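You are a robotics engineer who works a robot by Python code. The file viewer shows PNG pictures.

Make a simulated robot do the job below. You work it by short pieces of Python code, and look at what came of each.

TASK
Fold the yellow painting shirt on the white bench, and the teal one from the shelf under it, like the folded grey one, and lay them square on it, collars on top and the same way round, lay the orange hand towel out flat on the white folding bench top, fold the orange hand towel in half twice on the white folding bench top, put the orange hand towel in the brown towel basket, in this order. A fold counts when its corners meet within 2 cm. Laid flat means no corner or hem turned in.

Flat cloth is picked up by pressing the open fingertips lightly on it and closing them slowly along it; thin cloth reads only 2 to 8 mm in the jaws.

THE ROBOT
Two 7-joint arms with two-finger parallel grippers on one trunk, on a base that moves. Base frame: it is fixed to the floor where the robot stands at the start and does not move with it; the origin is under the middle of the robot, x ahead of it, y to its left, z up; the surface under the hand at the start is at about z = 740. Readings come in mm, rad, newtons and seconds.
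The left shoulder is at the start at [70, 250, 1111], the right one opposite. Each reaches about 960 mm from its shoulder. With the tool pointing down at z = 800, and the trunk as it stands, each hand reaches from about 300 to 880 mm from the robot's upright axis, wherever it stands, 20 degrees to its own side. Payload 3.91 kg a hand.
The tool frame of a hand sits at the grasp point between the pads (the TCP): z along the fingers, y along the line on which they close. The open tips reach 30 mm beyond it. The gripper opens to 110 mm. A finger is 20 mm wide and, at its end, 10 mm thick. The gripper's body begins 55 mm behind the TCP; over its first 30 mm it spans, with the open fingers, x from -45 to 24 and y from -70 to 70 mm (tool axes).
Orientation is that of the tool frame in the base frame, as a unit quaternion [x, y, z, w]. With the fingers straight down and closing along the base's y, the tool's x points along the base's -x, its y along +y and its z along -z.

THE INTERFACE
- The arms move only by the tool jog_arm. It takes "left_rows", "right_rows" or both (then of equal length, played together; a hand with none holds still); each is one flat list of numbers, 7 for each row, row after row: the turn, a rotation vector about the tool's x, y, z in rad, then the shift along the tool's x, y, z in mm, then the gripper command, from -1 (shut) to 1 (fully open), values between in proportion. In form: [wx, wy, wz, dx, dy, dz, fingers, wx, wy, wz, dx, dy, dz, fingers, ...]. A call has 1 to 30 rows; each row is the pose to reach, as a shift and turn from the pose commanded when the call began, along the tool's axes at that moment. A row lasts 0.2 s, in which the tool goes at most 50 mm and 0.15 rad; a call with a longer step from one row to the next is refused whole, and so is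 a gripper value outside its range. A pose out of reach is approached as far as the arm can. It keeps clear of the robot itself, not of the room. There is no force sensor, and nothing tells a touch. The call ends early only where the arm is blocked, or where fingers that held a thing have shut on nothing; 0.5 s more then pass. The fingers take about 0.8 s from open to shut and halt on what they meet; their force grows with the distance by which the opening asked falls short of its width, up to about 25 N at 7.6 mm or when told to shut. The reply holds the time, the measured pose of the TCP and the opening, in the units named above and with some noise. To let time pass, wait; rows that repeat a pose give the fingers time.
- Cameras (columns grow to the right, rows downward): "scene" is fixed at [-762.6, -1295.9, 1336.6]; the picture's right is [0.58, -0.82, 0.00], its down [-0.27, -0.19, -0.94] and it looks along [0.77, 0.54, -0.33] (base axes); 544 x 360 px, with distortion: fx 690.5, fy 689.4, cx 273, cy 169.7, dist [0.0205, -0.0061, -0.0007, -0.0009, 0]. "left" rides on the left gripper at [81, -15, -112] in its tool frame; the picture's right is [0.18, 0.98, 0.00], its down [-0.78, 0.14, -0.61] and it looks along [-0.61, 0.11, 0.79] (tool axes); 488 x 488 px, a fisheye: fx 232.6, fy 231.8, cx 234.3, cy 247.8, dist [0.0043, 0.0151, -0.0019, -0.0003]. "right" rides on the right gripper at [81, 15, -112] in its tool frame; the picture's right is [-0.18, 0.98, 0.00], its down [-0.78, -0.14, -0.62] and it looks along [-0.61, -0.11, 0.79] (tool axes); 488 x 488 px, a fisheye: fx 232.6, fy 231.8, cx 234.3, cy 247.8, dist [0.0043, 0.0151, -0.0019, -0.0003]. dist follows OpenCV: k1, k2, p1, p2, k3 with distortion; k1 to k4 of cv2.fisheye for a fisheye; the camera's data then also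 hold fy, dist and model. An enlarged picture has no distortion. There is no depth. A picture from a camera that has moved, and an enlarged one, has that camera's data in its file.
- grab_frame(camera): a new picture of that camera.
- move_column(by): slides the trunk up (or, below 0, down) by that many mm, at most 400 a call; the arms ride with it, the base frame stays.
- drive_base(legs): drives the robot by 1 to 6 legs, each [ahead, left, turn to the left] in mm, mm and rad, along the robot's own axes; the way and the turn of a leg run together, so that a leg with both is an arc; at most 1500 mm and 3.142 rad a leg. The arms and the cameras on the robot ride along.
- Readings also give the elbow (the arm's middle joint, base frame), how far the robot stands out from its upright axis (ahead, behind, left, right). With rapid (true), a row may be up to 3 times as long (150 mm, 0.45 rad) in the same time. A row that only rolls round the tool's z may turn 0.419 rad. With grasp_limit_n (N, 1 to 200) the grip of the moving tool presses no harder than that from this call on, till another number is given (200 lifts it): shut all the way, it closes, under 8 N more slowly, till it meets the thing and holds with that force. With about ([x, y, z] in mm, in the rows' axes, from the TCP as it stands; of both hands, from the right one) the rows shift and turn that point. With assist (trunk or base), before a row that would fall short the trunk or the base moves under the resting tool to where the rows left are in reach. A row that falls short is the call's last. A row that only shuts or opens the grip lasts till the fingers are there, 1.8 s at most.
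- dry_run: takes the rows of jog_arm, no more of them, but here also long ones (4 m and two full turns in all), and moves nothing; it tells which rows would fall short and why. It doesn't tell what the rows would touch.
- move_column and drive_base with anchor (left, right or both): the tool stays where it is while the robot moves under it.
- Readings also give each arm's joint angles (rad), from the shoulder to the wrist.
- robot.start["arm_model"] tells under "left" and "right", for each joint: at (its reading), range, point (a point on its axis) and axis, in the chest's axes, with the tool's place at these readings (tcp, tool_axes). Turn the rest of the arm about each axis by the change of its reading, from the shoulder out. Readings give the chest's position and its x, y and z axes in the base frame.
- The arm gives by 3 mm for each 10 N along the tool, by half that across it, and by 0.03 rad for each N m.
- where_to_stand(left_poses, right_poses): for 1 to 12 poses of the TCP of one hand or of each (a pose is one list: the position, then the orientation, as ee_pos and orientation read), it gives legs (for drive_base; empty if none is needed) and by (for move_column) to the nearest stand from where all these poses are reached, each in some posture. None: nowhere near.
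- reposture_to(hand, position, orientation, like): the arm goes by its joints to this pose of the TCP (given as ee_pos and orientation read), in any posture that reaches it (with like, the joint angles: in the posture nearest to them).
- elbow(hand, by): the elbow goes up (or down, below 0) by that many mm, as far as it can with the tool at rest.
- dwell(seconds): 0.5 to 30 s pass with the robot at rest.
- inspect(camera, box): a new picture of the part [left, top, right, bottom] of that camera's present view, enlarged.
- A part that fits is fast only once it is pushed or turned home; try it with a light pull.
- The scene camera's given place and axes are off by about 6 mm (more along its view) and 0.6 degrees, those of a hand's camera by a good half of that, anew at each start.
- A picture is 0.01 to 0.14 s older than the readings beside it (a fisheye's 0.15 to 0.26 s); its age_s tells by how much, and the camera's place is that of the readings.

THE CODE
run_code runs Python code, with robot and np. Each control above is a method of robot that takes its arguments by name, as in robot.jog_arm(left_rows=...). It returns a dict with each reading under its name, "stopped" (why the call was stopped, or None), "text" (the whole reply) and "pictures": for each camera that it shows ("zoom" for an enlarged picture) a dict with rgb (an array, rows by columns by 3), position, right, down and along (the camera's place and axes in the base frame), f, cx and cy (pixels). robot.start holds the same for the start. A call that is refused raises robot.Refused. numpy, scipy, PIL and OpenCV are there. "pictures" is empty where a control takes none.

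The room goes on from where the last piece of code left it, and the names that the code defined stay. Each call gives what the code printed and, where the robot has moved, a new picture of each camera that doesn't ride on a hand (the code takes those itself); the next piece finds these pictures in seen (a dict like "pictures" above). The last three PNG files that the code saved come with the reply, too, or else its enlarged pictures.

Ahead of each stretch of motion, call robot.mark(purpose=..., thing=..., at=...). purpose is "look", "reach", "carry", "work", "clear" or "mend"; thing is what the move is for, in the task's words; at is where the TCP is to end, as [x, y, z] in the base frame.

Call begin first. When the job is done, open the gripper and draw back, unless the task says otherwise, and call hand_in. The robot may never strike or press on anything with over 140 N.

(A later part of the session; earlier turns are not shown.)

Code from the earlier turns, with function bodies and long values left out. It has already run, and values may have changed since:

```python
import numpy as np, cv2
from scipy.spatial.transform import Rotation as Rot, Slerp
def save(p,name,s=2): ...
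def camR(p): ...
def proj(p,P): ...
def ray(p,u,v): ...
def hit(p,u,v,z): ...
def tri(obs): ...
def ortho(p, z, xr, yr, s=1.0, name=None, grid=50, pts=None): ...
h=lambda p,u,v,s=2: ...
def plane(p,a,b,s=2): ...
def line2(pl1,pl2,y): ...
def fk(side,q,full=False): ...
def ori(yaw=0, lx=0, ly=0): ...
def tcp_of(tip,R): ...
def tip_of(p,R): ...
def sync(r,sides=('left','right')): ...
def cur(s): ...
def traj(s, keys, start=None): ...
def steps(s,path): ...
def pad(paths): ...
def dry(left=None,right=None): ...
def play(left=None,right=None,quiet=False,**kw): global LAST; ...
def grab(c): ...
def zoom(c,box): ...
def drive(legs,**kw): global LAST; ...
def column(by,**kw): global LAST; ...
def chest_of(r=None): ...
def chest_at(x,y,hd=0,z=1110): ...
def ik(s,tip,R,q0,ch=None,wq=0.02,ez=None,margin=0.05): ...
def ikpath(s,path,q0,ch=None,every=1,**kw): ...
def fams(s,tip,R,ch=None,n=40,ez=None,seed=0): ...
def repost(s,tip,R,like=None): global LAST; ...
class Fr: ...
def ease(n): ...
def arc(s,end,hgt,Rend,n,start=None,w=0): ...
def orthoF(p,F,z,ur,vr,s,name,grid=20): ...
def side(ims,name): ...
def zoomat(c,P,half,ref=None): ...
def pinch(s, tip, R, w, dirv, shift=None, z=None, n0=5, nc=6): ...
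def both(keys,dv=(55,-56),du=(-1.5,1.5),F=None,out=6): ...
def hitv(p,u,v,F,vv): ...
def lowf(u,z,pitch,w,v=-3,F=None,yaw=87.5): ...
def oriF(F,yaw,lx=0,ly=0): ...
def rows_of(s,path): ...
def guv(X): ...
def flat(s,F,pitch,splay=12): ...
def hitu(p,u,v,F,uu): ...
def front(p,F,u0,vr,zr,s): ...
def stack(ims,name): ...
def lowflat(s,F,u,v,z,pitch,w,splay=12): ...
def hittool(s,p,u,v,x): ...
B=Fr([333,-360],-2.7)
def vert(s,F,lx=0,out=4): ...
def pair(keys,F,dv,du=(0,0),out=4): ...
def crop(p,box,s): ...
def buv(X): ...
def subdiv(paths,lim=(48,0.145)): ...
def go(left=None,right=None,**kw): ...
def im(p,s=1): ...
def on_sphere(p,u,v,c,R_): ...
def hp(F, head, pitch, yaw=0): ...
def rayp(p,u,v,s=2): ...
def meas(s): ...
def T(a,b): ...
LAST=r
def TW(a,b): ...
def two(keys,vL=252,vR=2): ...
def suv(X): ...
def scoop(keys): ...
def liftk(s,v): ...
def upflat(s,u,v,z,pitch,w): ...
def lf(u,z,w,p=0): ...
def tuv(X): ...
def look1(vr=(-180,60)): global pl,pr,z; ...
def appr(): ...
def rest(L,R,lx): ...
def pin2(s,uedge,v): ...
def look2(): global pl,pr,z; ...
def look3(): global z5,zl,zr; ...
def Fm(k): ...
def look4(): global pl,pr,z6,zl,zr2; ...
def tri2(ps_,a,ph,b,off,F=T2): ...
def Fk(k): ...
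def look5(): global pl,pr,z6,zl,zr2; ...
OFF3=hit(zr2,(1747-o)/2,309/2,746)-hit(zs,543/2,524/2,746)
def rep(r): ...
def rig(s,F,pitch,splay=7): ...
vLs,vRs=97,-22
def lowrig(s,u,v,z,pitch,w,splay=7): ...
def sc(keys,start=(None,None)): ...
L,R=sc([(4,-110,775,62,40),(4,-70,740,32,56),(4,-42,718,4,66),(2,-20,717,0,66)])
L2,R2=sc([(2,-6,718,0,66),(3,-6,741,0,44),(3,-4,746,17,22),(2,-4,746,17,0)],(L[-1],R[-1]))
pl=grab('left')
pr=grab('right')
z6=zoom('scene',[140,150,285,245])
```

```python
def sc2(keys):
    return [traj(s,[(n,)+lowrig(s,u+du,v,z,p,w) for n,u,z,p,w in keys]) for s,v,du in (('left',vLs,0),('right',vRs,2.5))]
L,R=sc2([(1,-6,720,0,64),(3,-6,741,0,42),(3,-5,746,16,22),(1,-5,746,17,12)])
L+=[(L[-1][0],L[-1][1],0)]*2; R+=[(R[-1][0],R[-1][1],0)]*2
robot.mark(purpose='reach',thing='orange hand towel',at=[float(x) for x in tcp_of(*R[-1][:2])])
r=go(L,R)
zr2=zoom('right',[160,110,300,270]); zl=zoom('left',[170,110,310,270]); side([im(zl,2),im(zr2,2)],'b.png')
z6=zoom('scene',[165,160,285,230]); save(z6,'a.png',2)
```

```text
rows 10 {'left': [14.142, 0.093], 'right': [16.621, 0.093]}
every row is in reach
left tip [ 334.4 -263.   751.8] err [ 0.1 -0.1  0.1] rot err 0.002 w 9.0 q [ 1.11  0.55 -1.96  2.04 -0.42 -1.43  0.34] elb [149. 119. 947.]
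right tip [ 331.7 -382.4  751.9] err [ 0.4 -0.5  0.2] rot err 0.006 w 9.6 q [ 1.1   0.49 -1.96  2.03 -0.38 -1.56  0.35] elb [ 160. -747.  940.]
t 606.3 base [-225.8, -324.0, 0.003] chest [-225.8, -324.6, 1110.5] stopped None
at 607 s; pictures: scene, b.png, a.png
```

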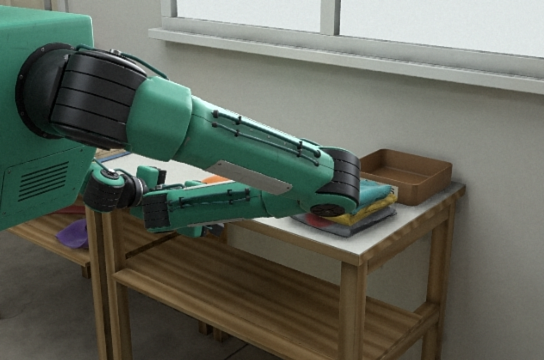

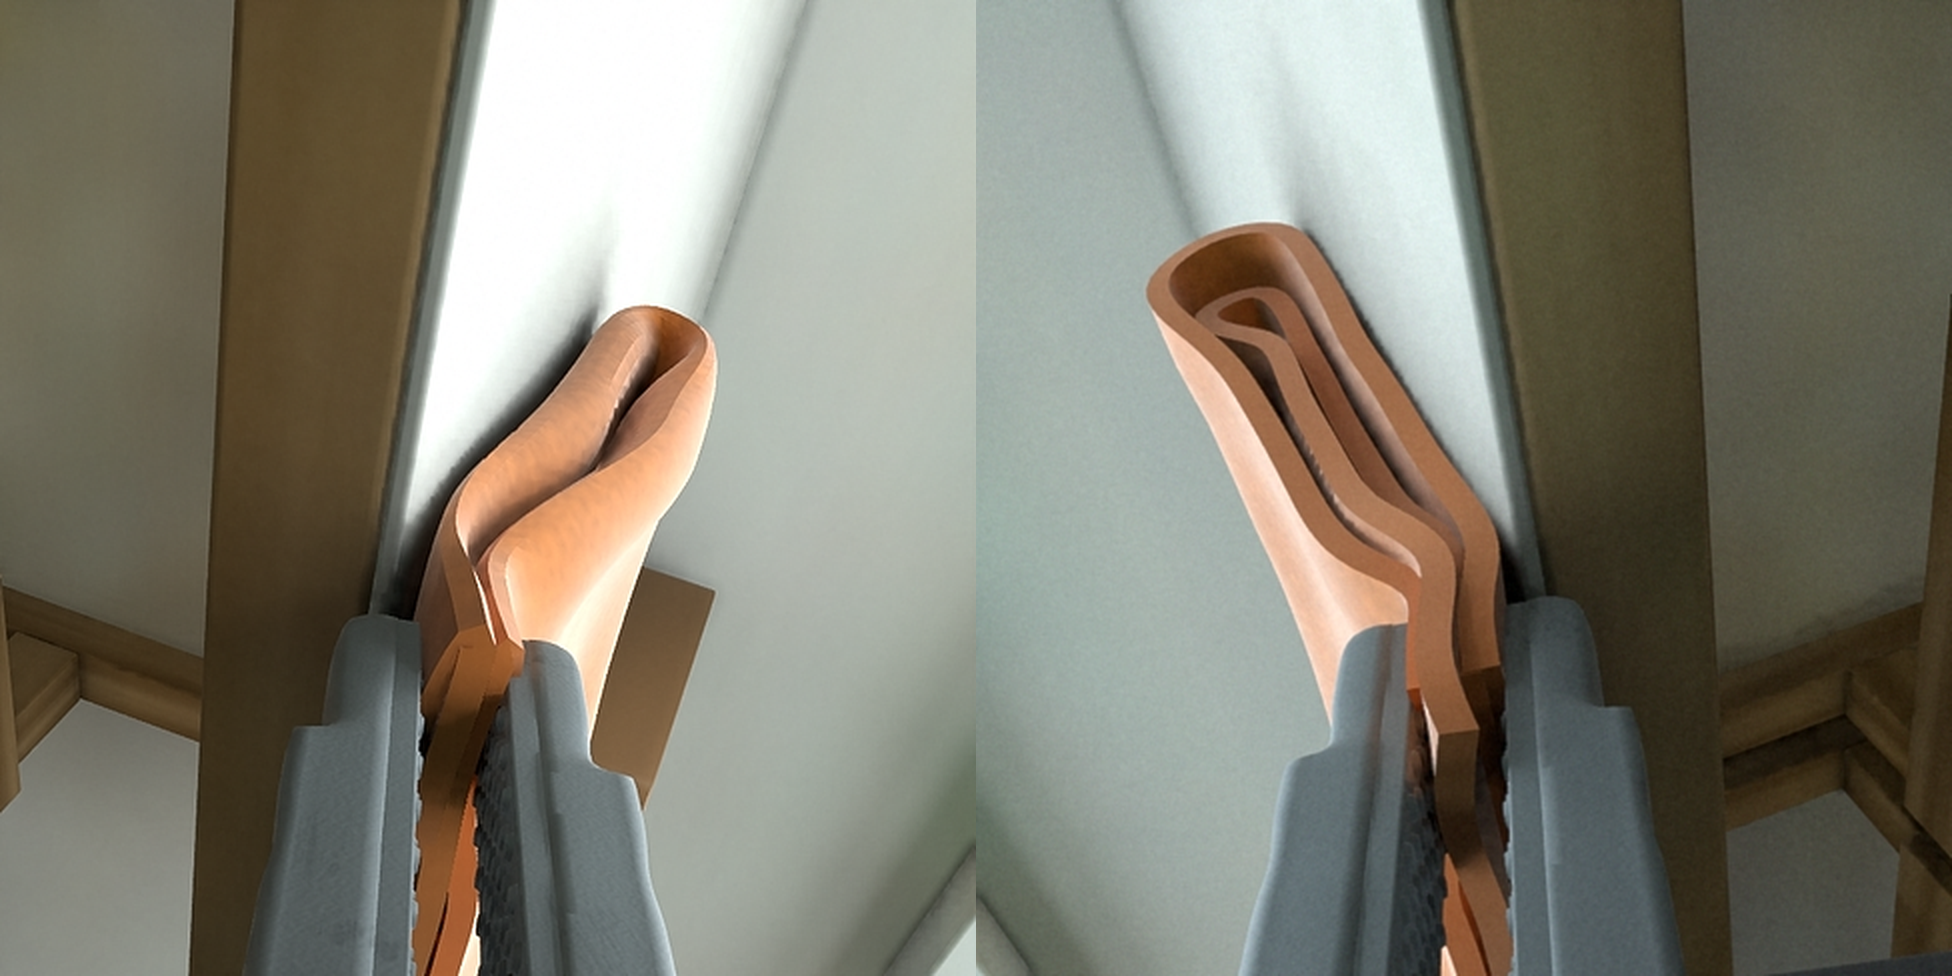

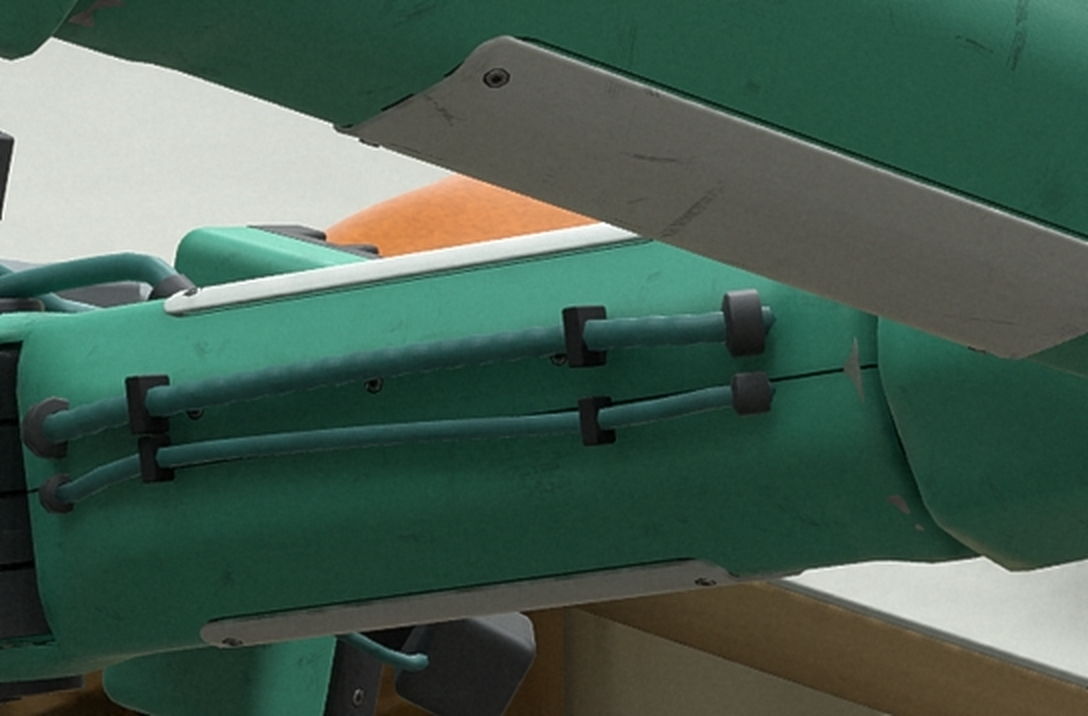

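```python
def car(keys,vs=None,dus=(0,2.5),start=(None,None)):
    vs=vs or (vLs,vRs)
    return [traj(s,[(n,B.w(u+du,v,z),rig(s,B,p),w) for n,u,z,p,w in keys],start=st) for s,v,du,st in (('left',vs[0],dus[0],start[0]),('right',vs[1],dus[1],start[1]))]
L,R=car([(1,-1,765,21,0),(1,6,790,27,0),(1,22,818,35,0),(1,45,845,43,0),(1,72,872,51,0),(1,95,902,59,0),(1,108,935,66,0),(1,114,965,70,0),(1,116,985,72,0),(1,116,992,72,0)])
robot.mark(purpose='carry',thing='orange hand towel',at=[float(x) for x in tcp_of(B.w(325,-300,812),rig('right',B,50))])
r=go(L,R)
zr2=zoom('right',[120,70,340,290]); zl=zoom('left',[130,70,350,290]); side([im(zl,2),im(zr2,2)],'b.png')
z6=zoom('scene',[160,60,340,220]); save(z6,'a.png',2)
```

```text
rows 10 {'left': [42.336, 0.14], 'right': [42.336, 0.14]}
every row is in reach
left tip [ 454.4 -267.9  991.7] err [ 1.   0.7 -0.3] rot err 0.002 w 9.0 q [ 1.7   0.45 -1.52  1.57  1.47 -1.42 -0.51] elb [ 204.   84. 1159.]
right tip [ 450.9 -387.2  991.9] err [ 0.5  0.4 -0.1] rot err 0.008 w 9.3 q [ 1.62  0.46 -1.41  1.6   1.37 -1.52 -0.41] elb [ 208. -734. 1133.]
t 609.1 base [-225.9, -324.0, 0.003] chest [-224.6, -324.9, 1110.5] stopped None
at 611 s; pictures: scene, b.png, a.png
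```

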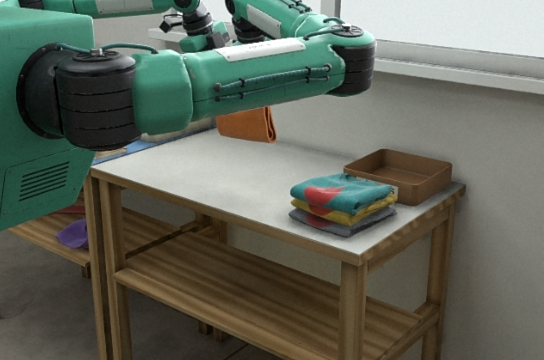

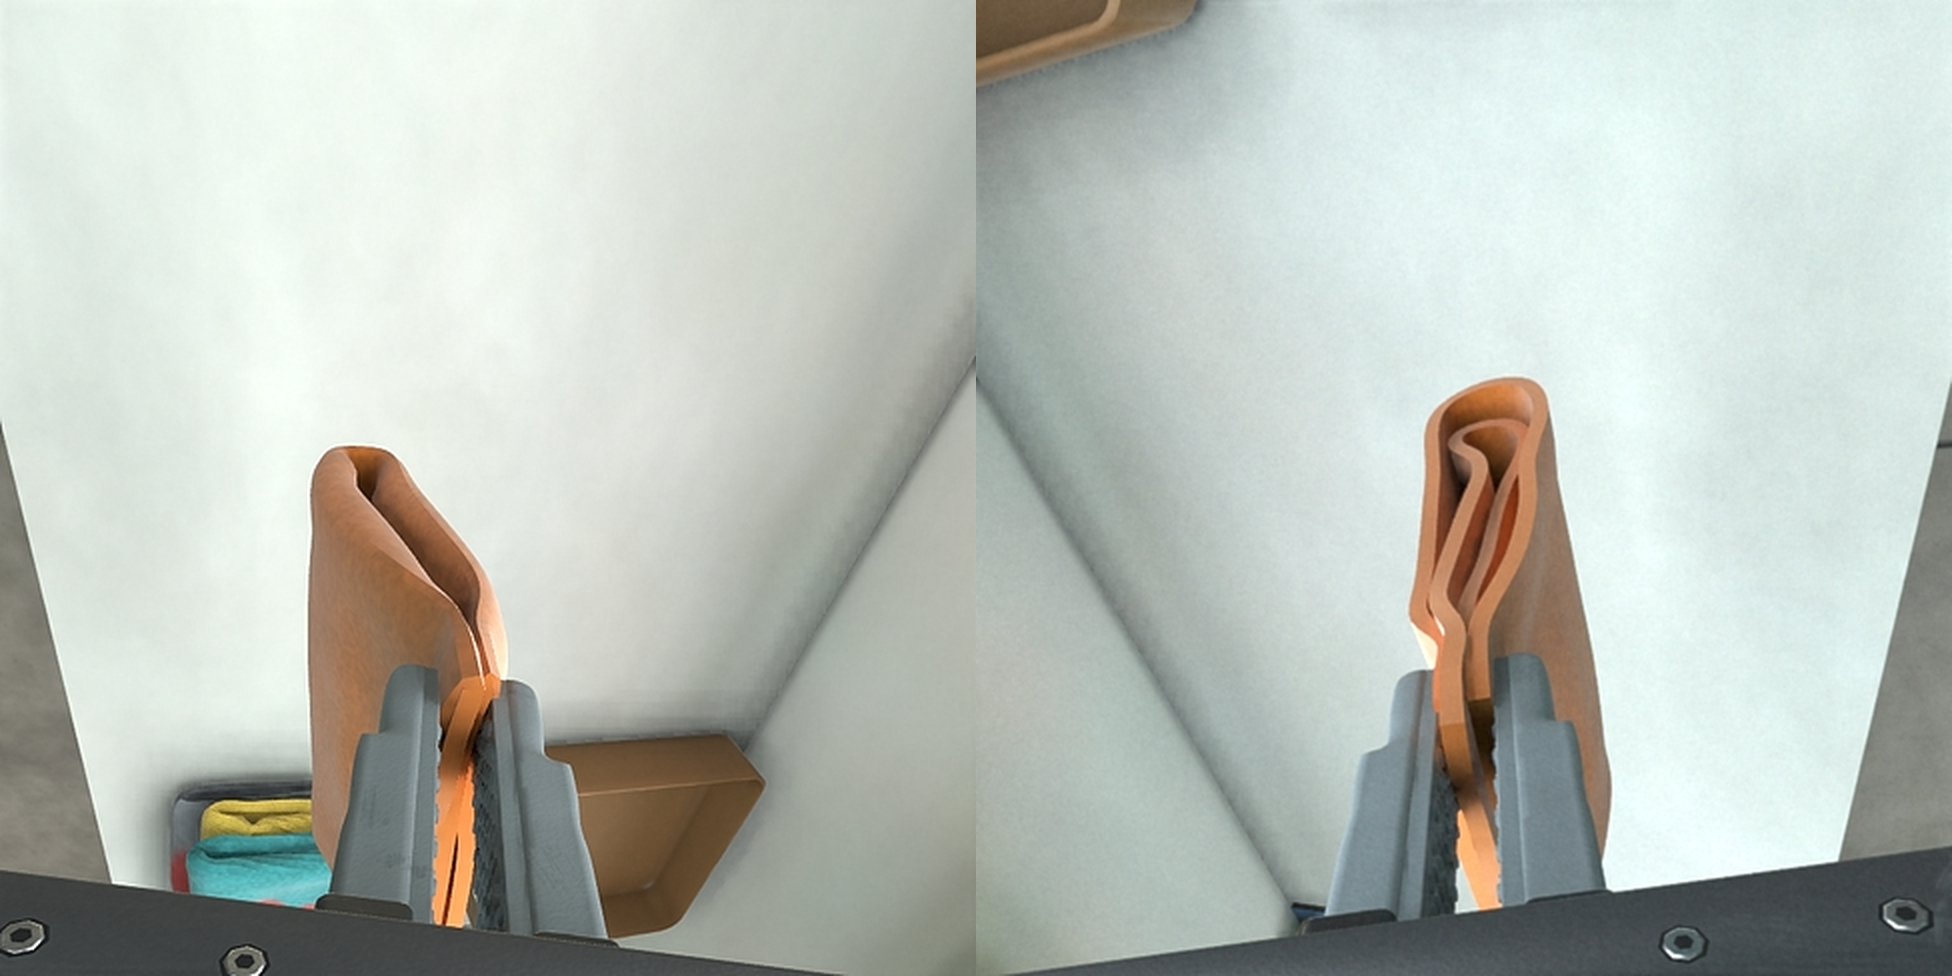

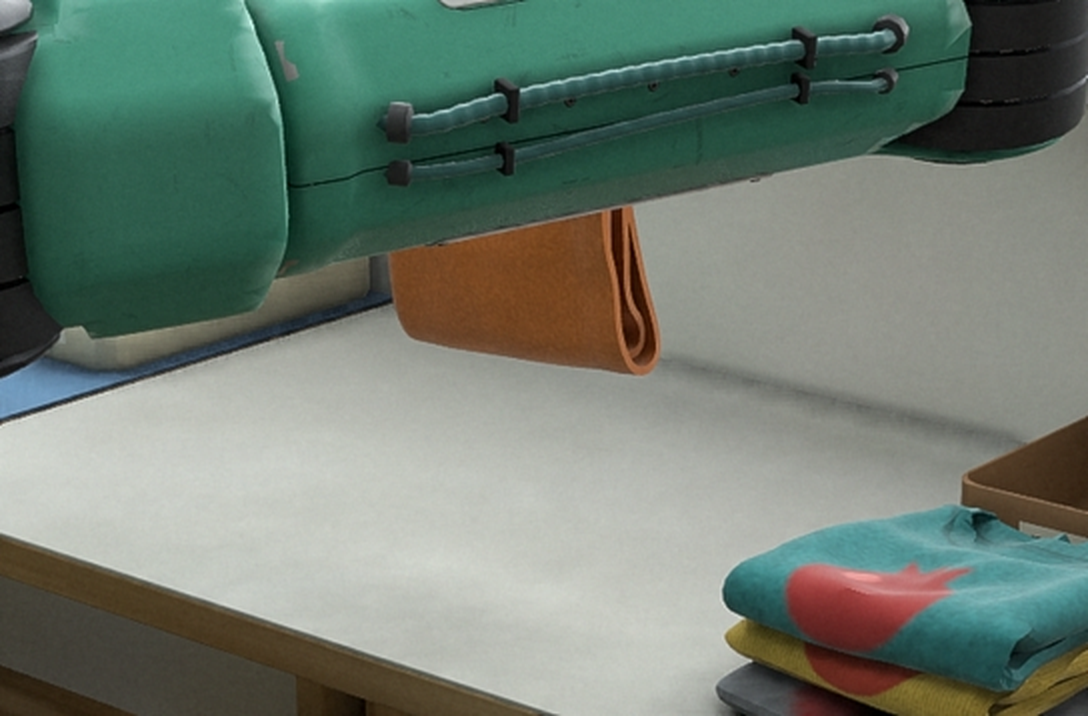

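```python
print('bottom',tri2(z6,(645,373),zr2,(1505-976,380),OFF3,B))
zb=zoom('scene',[330,135,470,225]); save(zb,'a.png',2)
pl=grab('left'); pr=grab('right')
a=orthoF(pl,B,800,(200,500),(-400,-100),3,None); b=orthoF(pr,B,800,(200,500),(-400,-100),3,None); side([a,b],'c.png')
```

```text
bottom (array([148.3, -48.4, 865.6]), 2.7)
at 611 s; pictures: a.png, c.png
```

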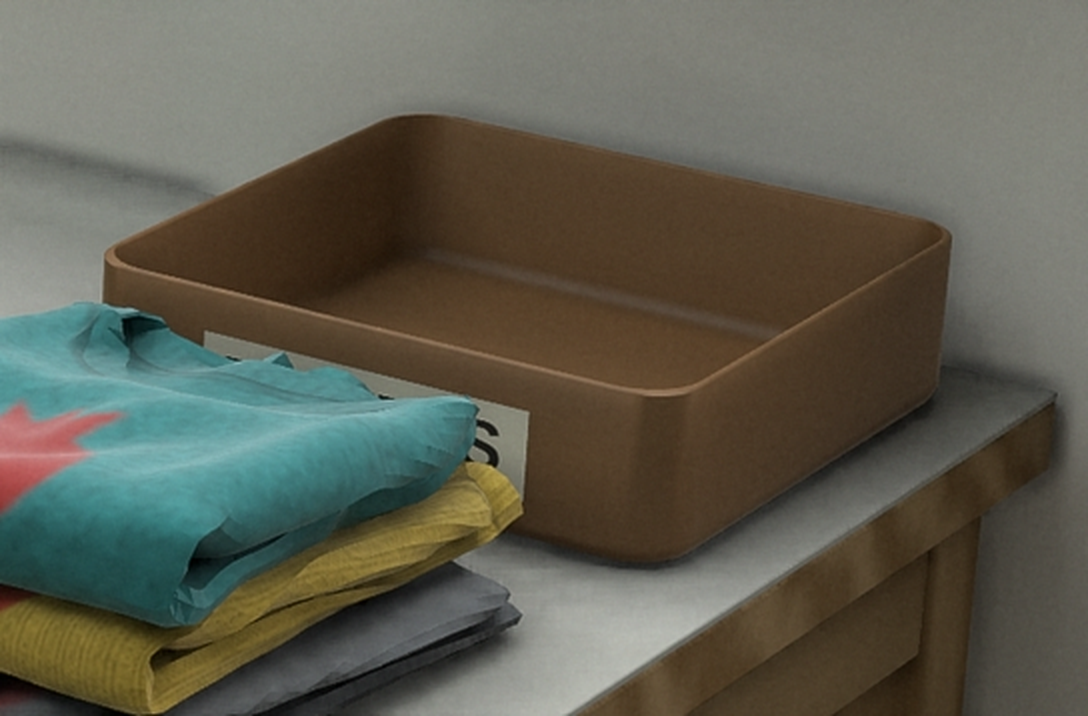

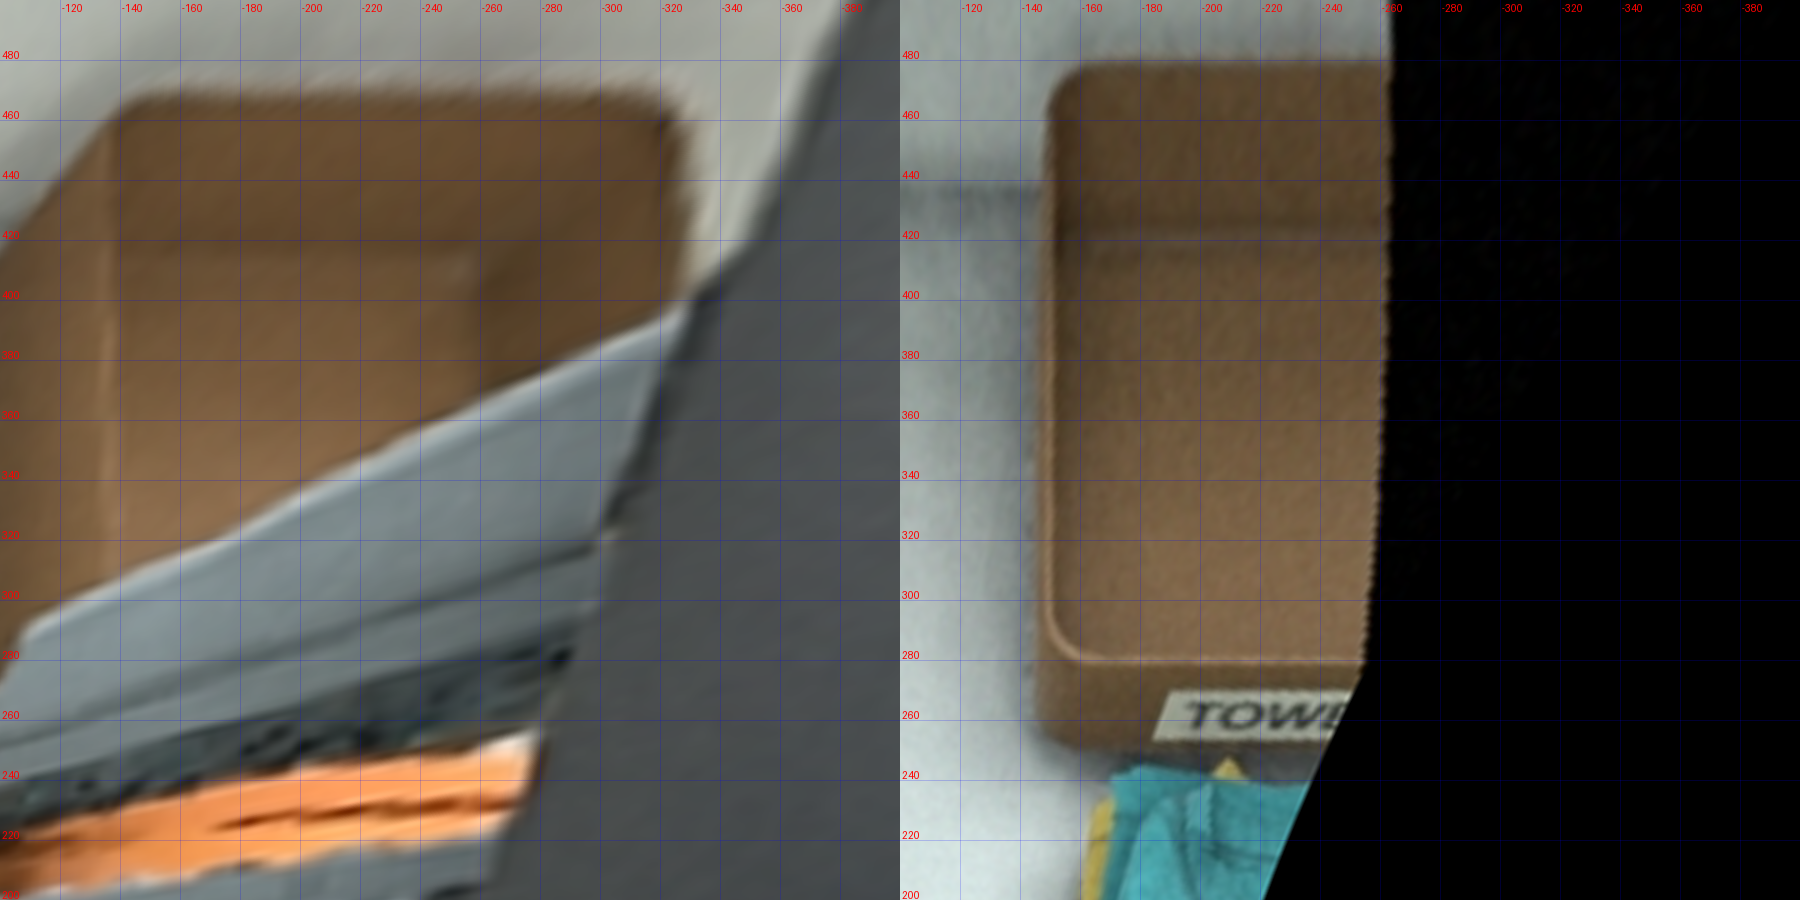

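```python
for nm,(u,v) in [('side bottom a',(700,545)),('side bottom b',(920,408)),('front bottom',(560,548))]:
    print(nm,np.round(B.uv(hit(zb,u/2,v/2,742)+OFF3),1))
for zz in (790,795,800,805):
    print(zz,[np.round(B.uv(hit(zb,u/2,v/2,zz)+OFF3)).tolist() for u,v in [(710,380),(925,254),(560,378),(160,277),(140,235),(370,124),(480,120),(900,212)]])
```

```text
side bottom a [ 300.9 -347.5]
side bottom b [ 444.1 -350.5]
front bottom [ 273.9 -316.5]
790 [[308.0, -343.0], [449.0, -345.0], [283.0, -308.0], [286.0, -171.0], [316.0, -145.0], [458.0, -146.0], [484.0, -172.0], [482.0, -322.0]]
795 [[296.0, -349.0], [435.0, -351.0], [271.0, -314.0], [274.0, -178.0], [304.0, -153.0], [444.0, -153.0], [470.0, -179.0], [468.0, -328.0]]
800 [[283.0, -355.0], [422.0, -357.0], [259.0, -321.0], [262.0, -186.0], [291.0, -161.0], [431.0, -161.0], [456.0, -187.0], [454.0, -334.0]]
805 [[271.0, -361.0], [408.0, -363.0], [247.0, -327.0], [250.0, -193.0], [279.0, -168.0], [417.0, -168.0], [442.0, -194.0], [440.0, -340.0]]
at 611 s; pictures: none, as the robot has not moved
```

```python
r=drive([[105,-302,-0.003]])
for s in ('left','right'): print(np.round(B.uv(cur(s)[0]),1),np.round(cur(s)[0][2]))
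pl=grab('left'); pr=grab('right'); side([im(pl,2),im(pr,2)],'b.png')
a=orthoF(pl,B,795,(200,500),(-400,-100),3,None); b=orthoF(pr,B,795,(200,500),(-400,-100),3,None); side([a,b],'c.png')
```

```text
left tip [ 560.4 -577.1  991.6] err [0. 0. 0.] rot err 0.000 w 9.0 q [ 1.7   0.45 -1.52  1.57  1.46 -1.42 -0.51] elb [ 311. -224. 1159.]
right tip [ 557.1 -696.4  991.5] err [0. 0. 0.] rot err 0.000 w 9.3 q [ 1.62  0.46 -1.41  1.59  1.37 -1.52 -0.42] elb [  312. -1041.  1133.]
t 613.9 base [-123.9, -632.0, 0.005] chest [-118.7, -631.7, 1110.6] stopped None
[ 237.4 -206.2] 992.0
[ 239.7 -325.5] 991.0
at 614 s; pictures: scene, b.png, c.png
```

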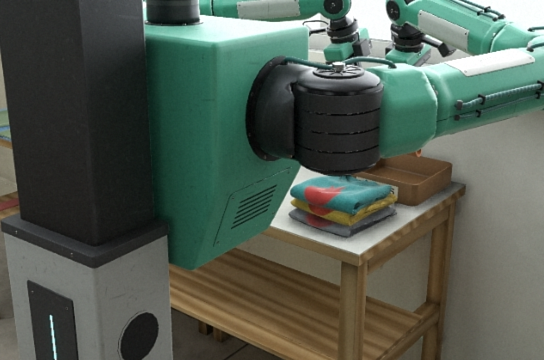

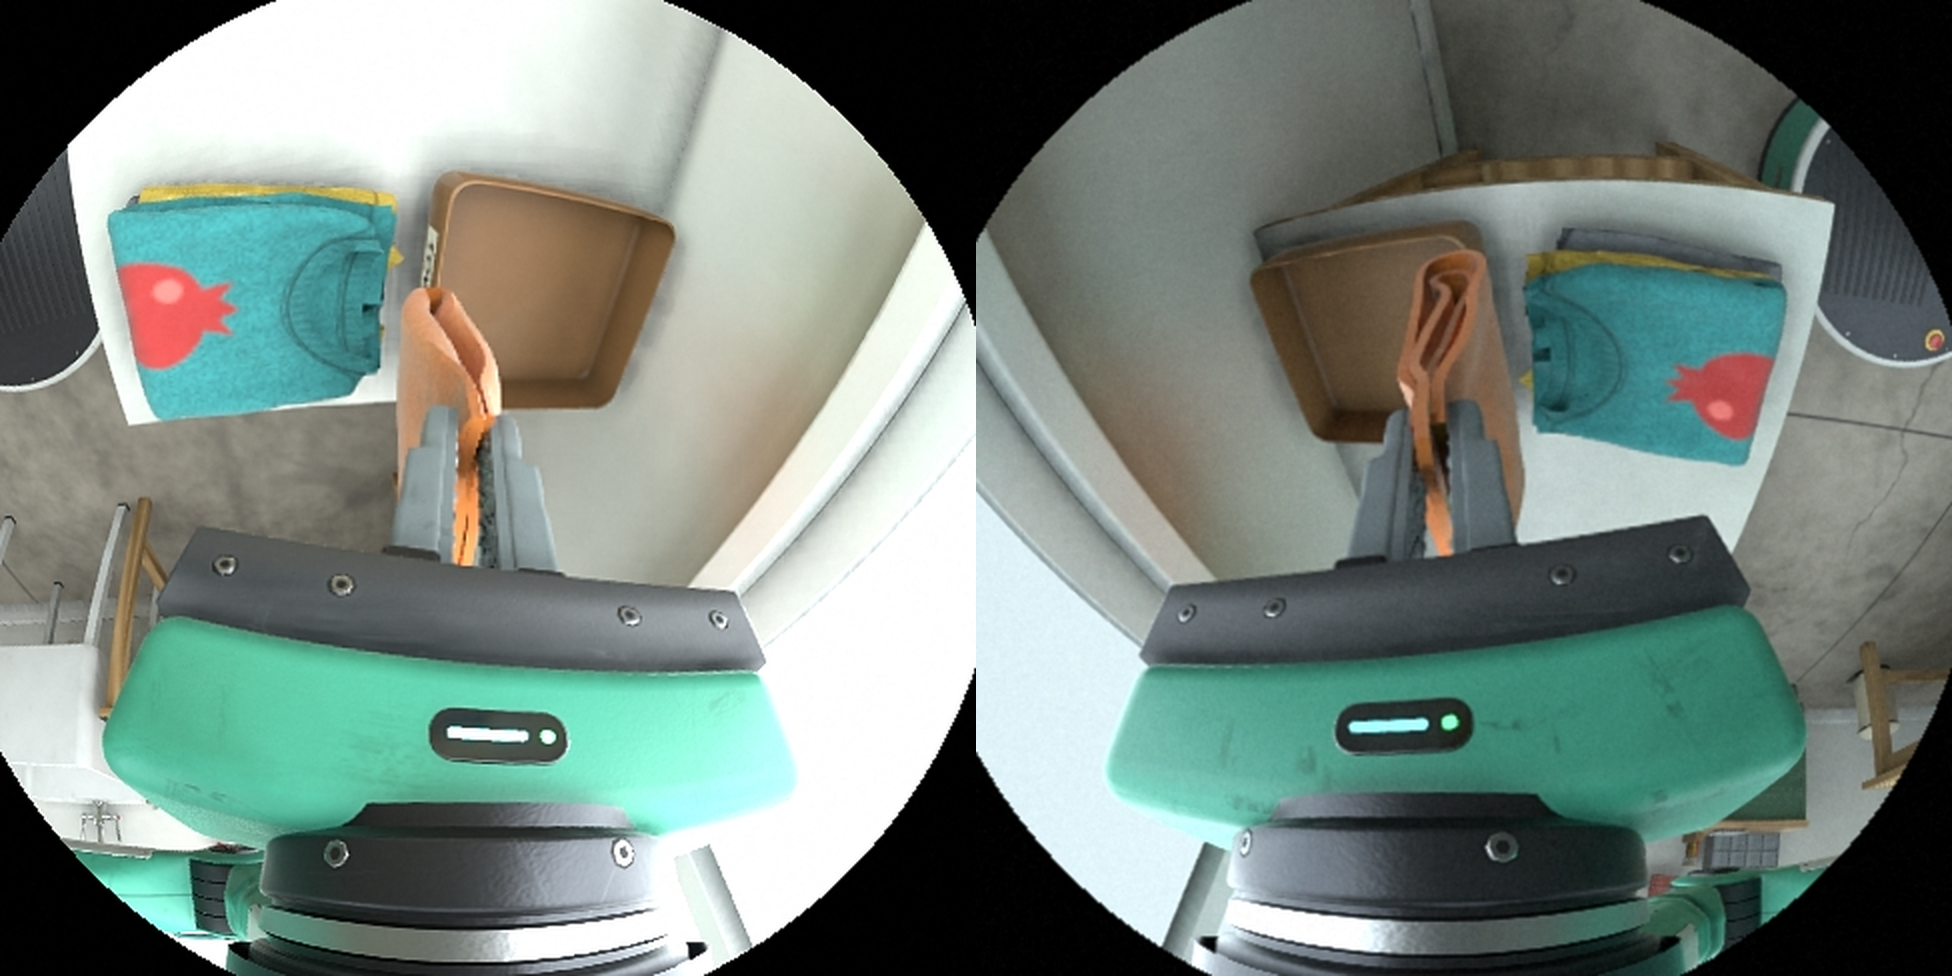

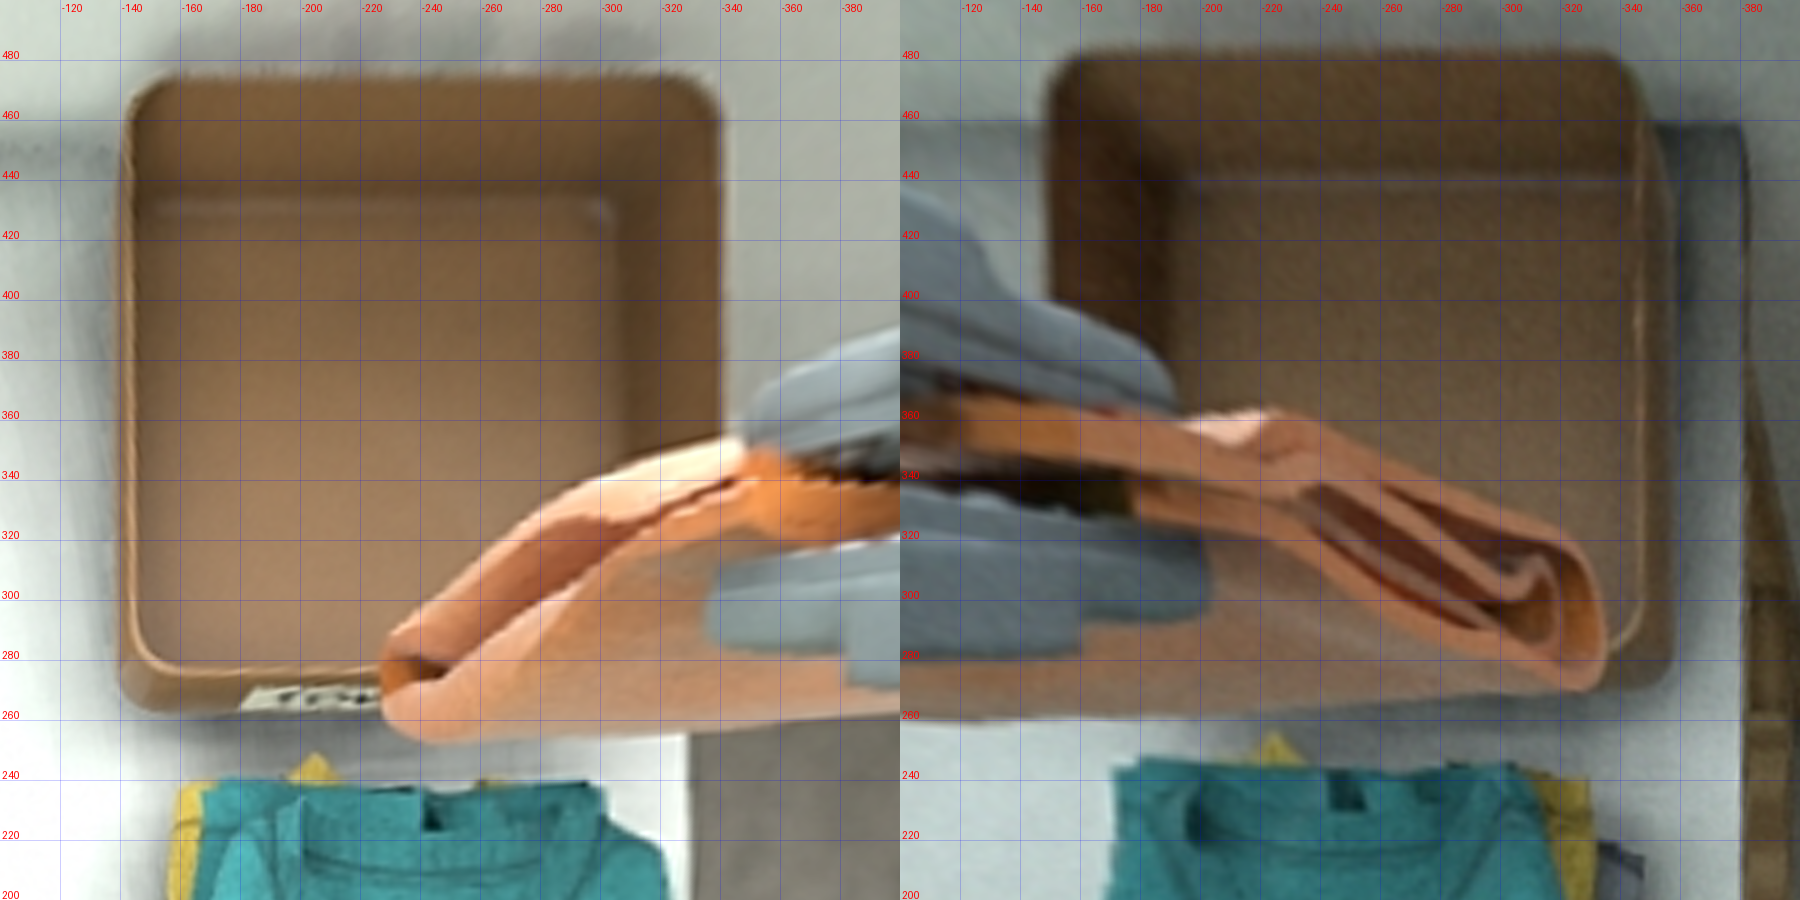

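```python
vB=(-182,-301); dB=(0,5)
L,R=car([(2,275,982,68,0),(2,325,960,61,0),(2,370,928,54,0),(2,398,898,49,0),(2,408,880,47,0)],vs=vB,dus=dB)
Lr,Rr=car([(3,375,845,47,0),(3,325,810,50,0),(3,300,830,50,0)],vs=vB,dus=dB,start=(L[-1],R[-1]))
d=dry(L+Lr,R+Rr)
# clearance of the gripper body's far corner to the sill's front face
for tp,Rm,_ in R:
    pts=[tp+Rm.apply([x,y,-k]) for x in (-45,24) for y in (-70,70) for k in (85,115,150)]
    print([ (round(B.uv(p)[0]),round(p[2])) for p in [max(pts,key=lambda p:B.uv(p)[0])]],end=' ')
robot.mark(purpose='carry',thing='orange hand towel into the brown towel basket',at=[float(x) for x in tcp_of(*Rr[5][:2])])
r=go(L,R)
def look6():
    global pl,pr,zl,zr2,z6
    pl=grab('left'); pr=grab('right'); side([im(pl,2),im(pr,2)],'b.png')
    z6=zoom('scene',[330,110,470,225]); save(z6,'a.png',2)
    a=orthoF(pl,B,750,(250,520),(-380,-110),3,None); b=orthoF(pr,B,750,(250,520),(-380,-110),3,None); side([a,b],'c.png')
look6()
```

```text
rows 19 {'left': [27.829, 0.061], 'right': [28.627, 0.061]}
every row is in reach
[(292, 1089)] [(314, 1084)] [(333, 1076)] [(352, 1065)] [(369, 1051)] [(384, 1035)] [(396, 1019)] [(402, 1005)] [(407, 994)] [(409, 987)] rows 10 {'left': [27.829, 0.061], 'right': [28.627, 0.061]}
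every row is in reach
left tip [ 731.  -561.3  880.7] err [-0.9 -0.3  0.7] rot err 0.003 w 9.0 q [ 1.49  0.36 -1.62  1.23  0.97 -0.9  -0.58] elb [ 326. -258. 1080.]
right tip [ 730.9 -679.6  879.7] err [-0.5  0.5 -0.3] rot err 0.005 w 9.3 q [ 1.45  0.29 -1.54  1.2   0.86 -1.01 -0.48] elb [ 332. -978. 1065.]
t 616.9 base [-124.0, -631.8, 0.005] chest [-118.3, -631.0, 1110.9] stopped None
at 617 s; pictures: scene, b.png, a.png, c.png
```

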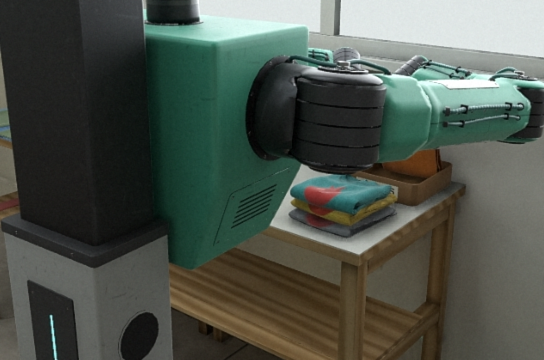

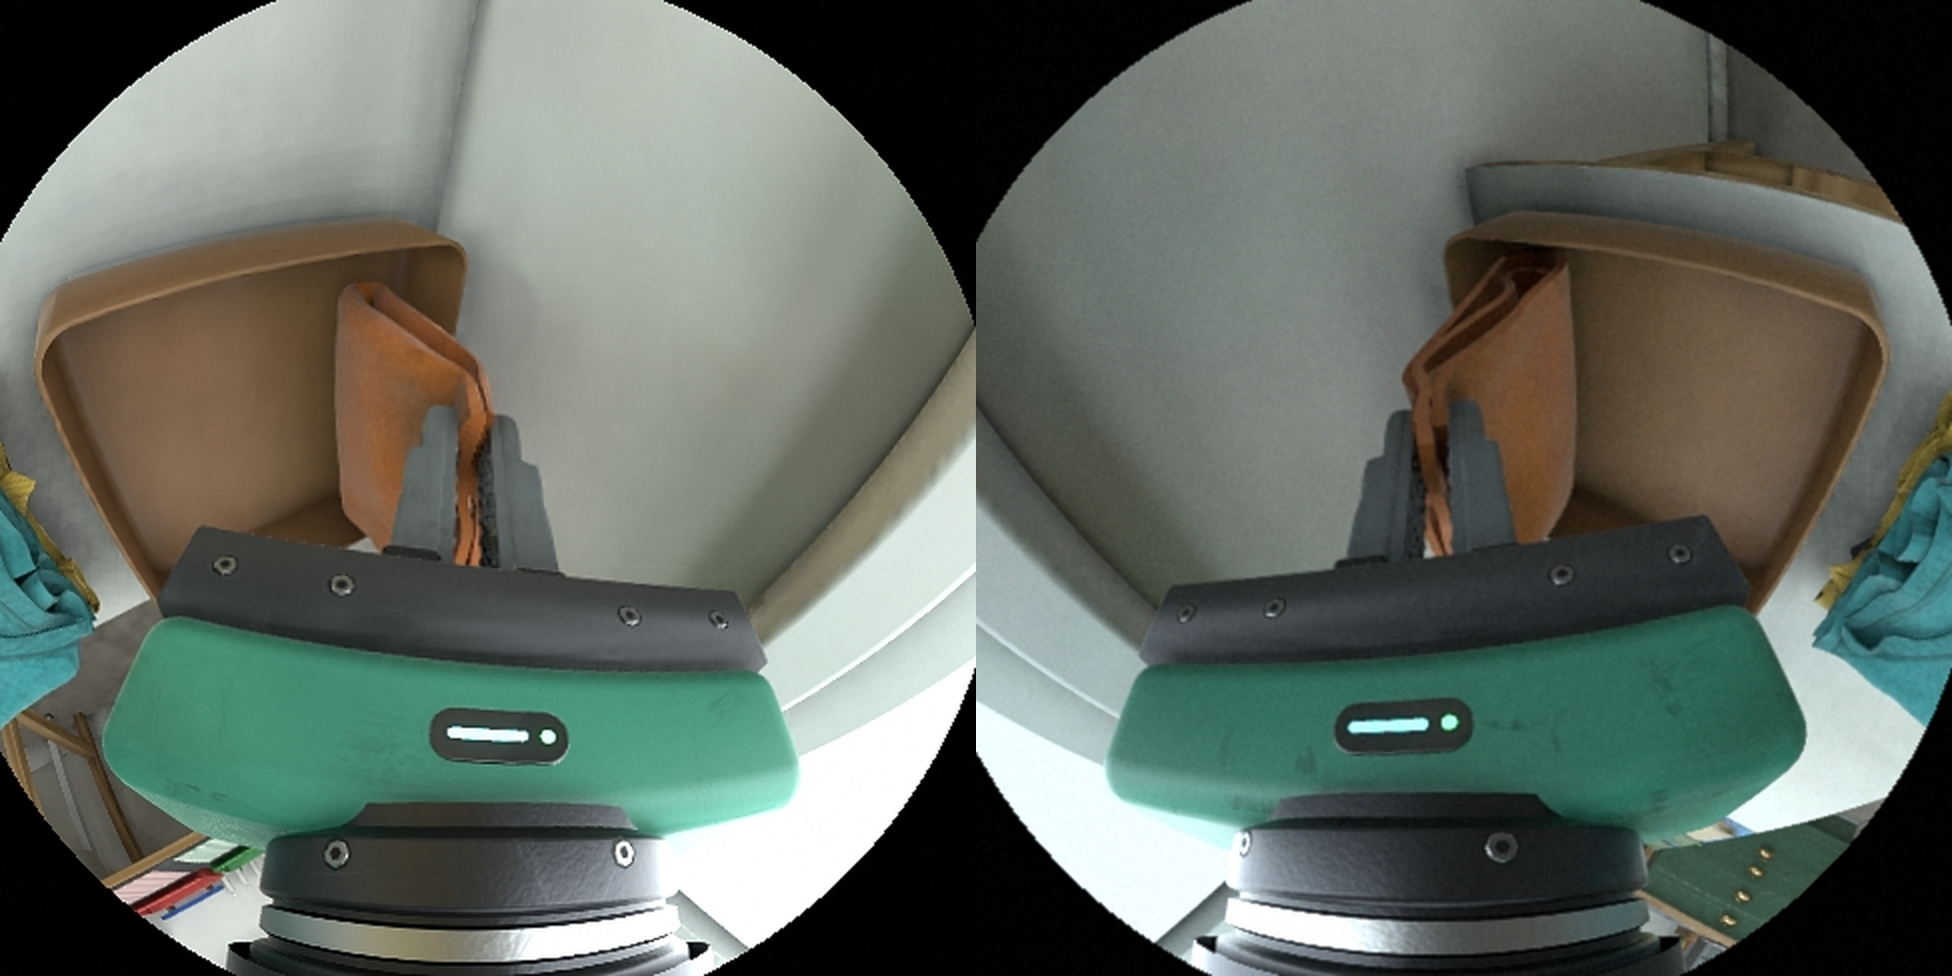

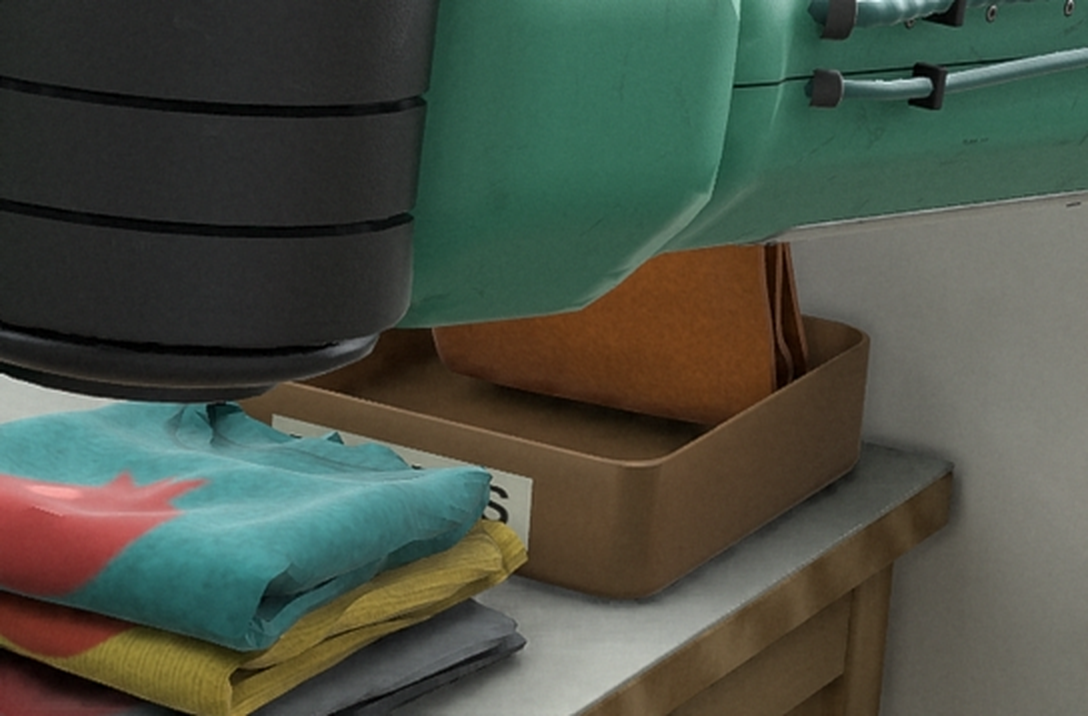

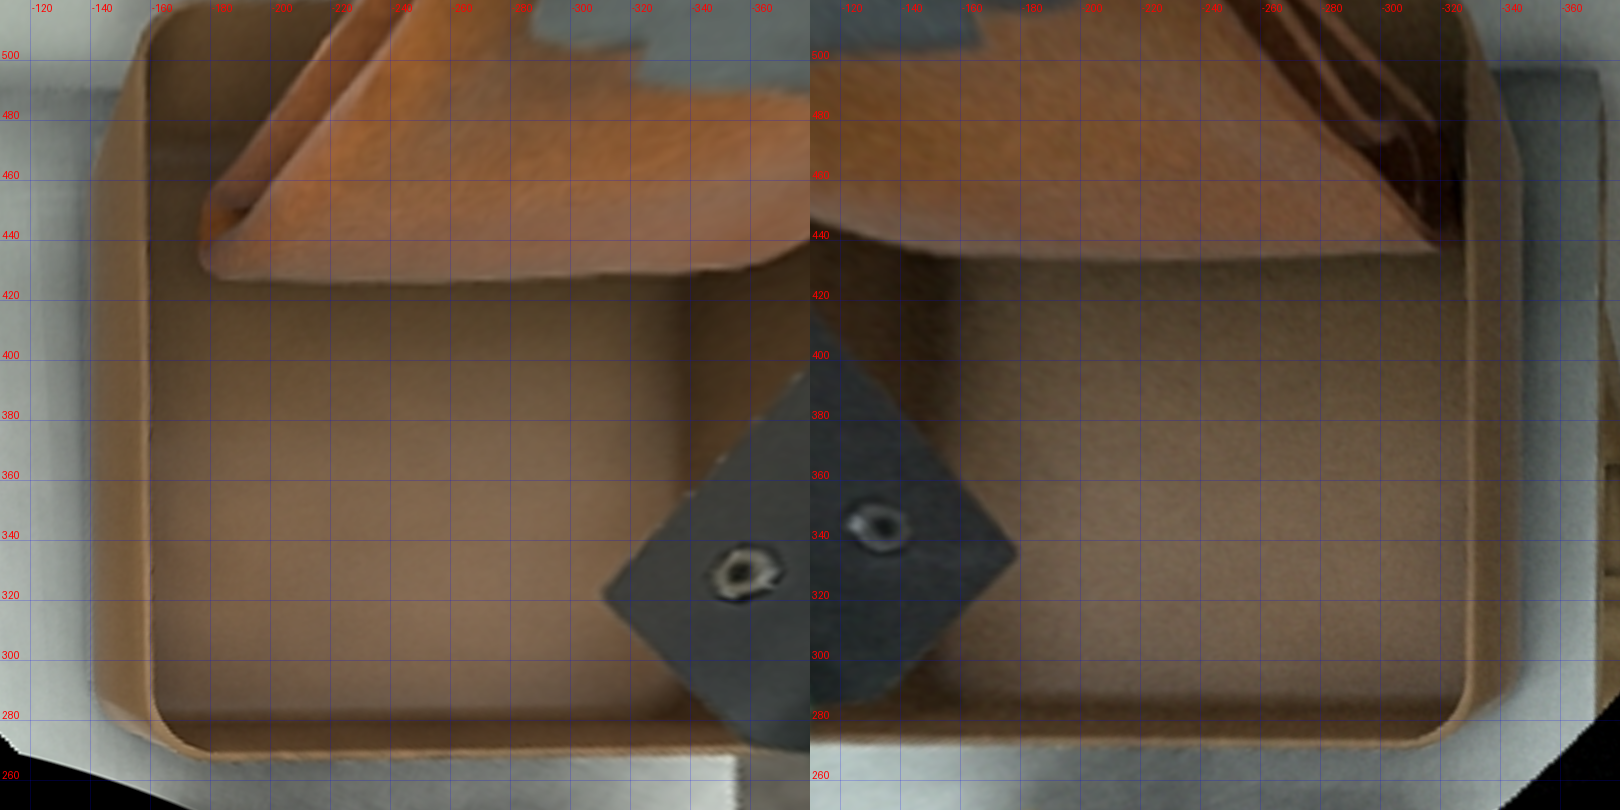

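```python
L,R=car([(2,426,874,45,0),(1,426,866,45,0),(1,419,857,46,0),(1,402,845,48,0),(1,382,832,51,0),(1,363,819,55,0),(1,349,807,59,0),(1,342,799,62,0)],vs=vB,dus=(0,4))
for tp,Rm,_ in R:
    pts=[tp+Rm.apply([x,y,-k]) for x in (-45,24) for y in (-70,70) for k in (85,115)]
    p=max(pts,key=lambda p:B.uv(p)[0]); q=min(pts,key=lambda p:p[2]); print((round(B.uv(p)[0]),round(p[2])),(round(B.uv(q)[0]),round(q[2])),end=' | ')
r=go(L,R)
look6()
zr2=zoom('right',[120,90,340,290]); zl=zoom('left',[130,90,350,290]); side([im(zl,2),im(zr2,2)],'b.png')
```

```text
(415, 985) (315, 888) | (422, 981) (323, 882) | (422, 973) (323, 874) | (417, 964) (316, 867) | (404, 952) (299, 859) | (389, 939) (280, 851) | (378, 926) (263, 846) | (371, 913) (251, 841) | (370, 904) (246, 838) | rows 9 {'left': [22.309, 0.07], 'right': [22.309, 0.07]}
every row is in reach
left tip [ 665.5 -558.8  799.4] err [-0.6 -0.8  0.4] rot err 0.002 w 9.0 q [ 1.42  0.38 -1.63  1.28  1.13 -1.02 -0.62] elb [ 320. -250. 1054.]
right tip [ 664.  -675.7  798.7] err [-0.5  1.2 -0.3] rot err 0.005 w 9.3 q [ 1.37  0.31 -1.56  1.26  1.03 -1.11 -0.5 ] elb [ 325. -985. 1037.]
t 619.7 base [-124.0, -631.8, 0.005] chest [-118.2, -631.2, 1113.2] stopped None
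at 620 s; pictures: scene, a.png, c.png, b.png
```

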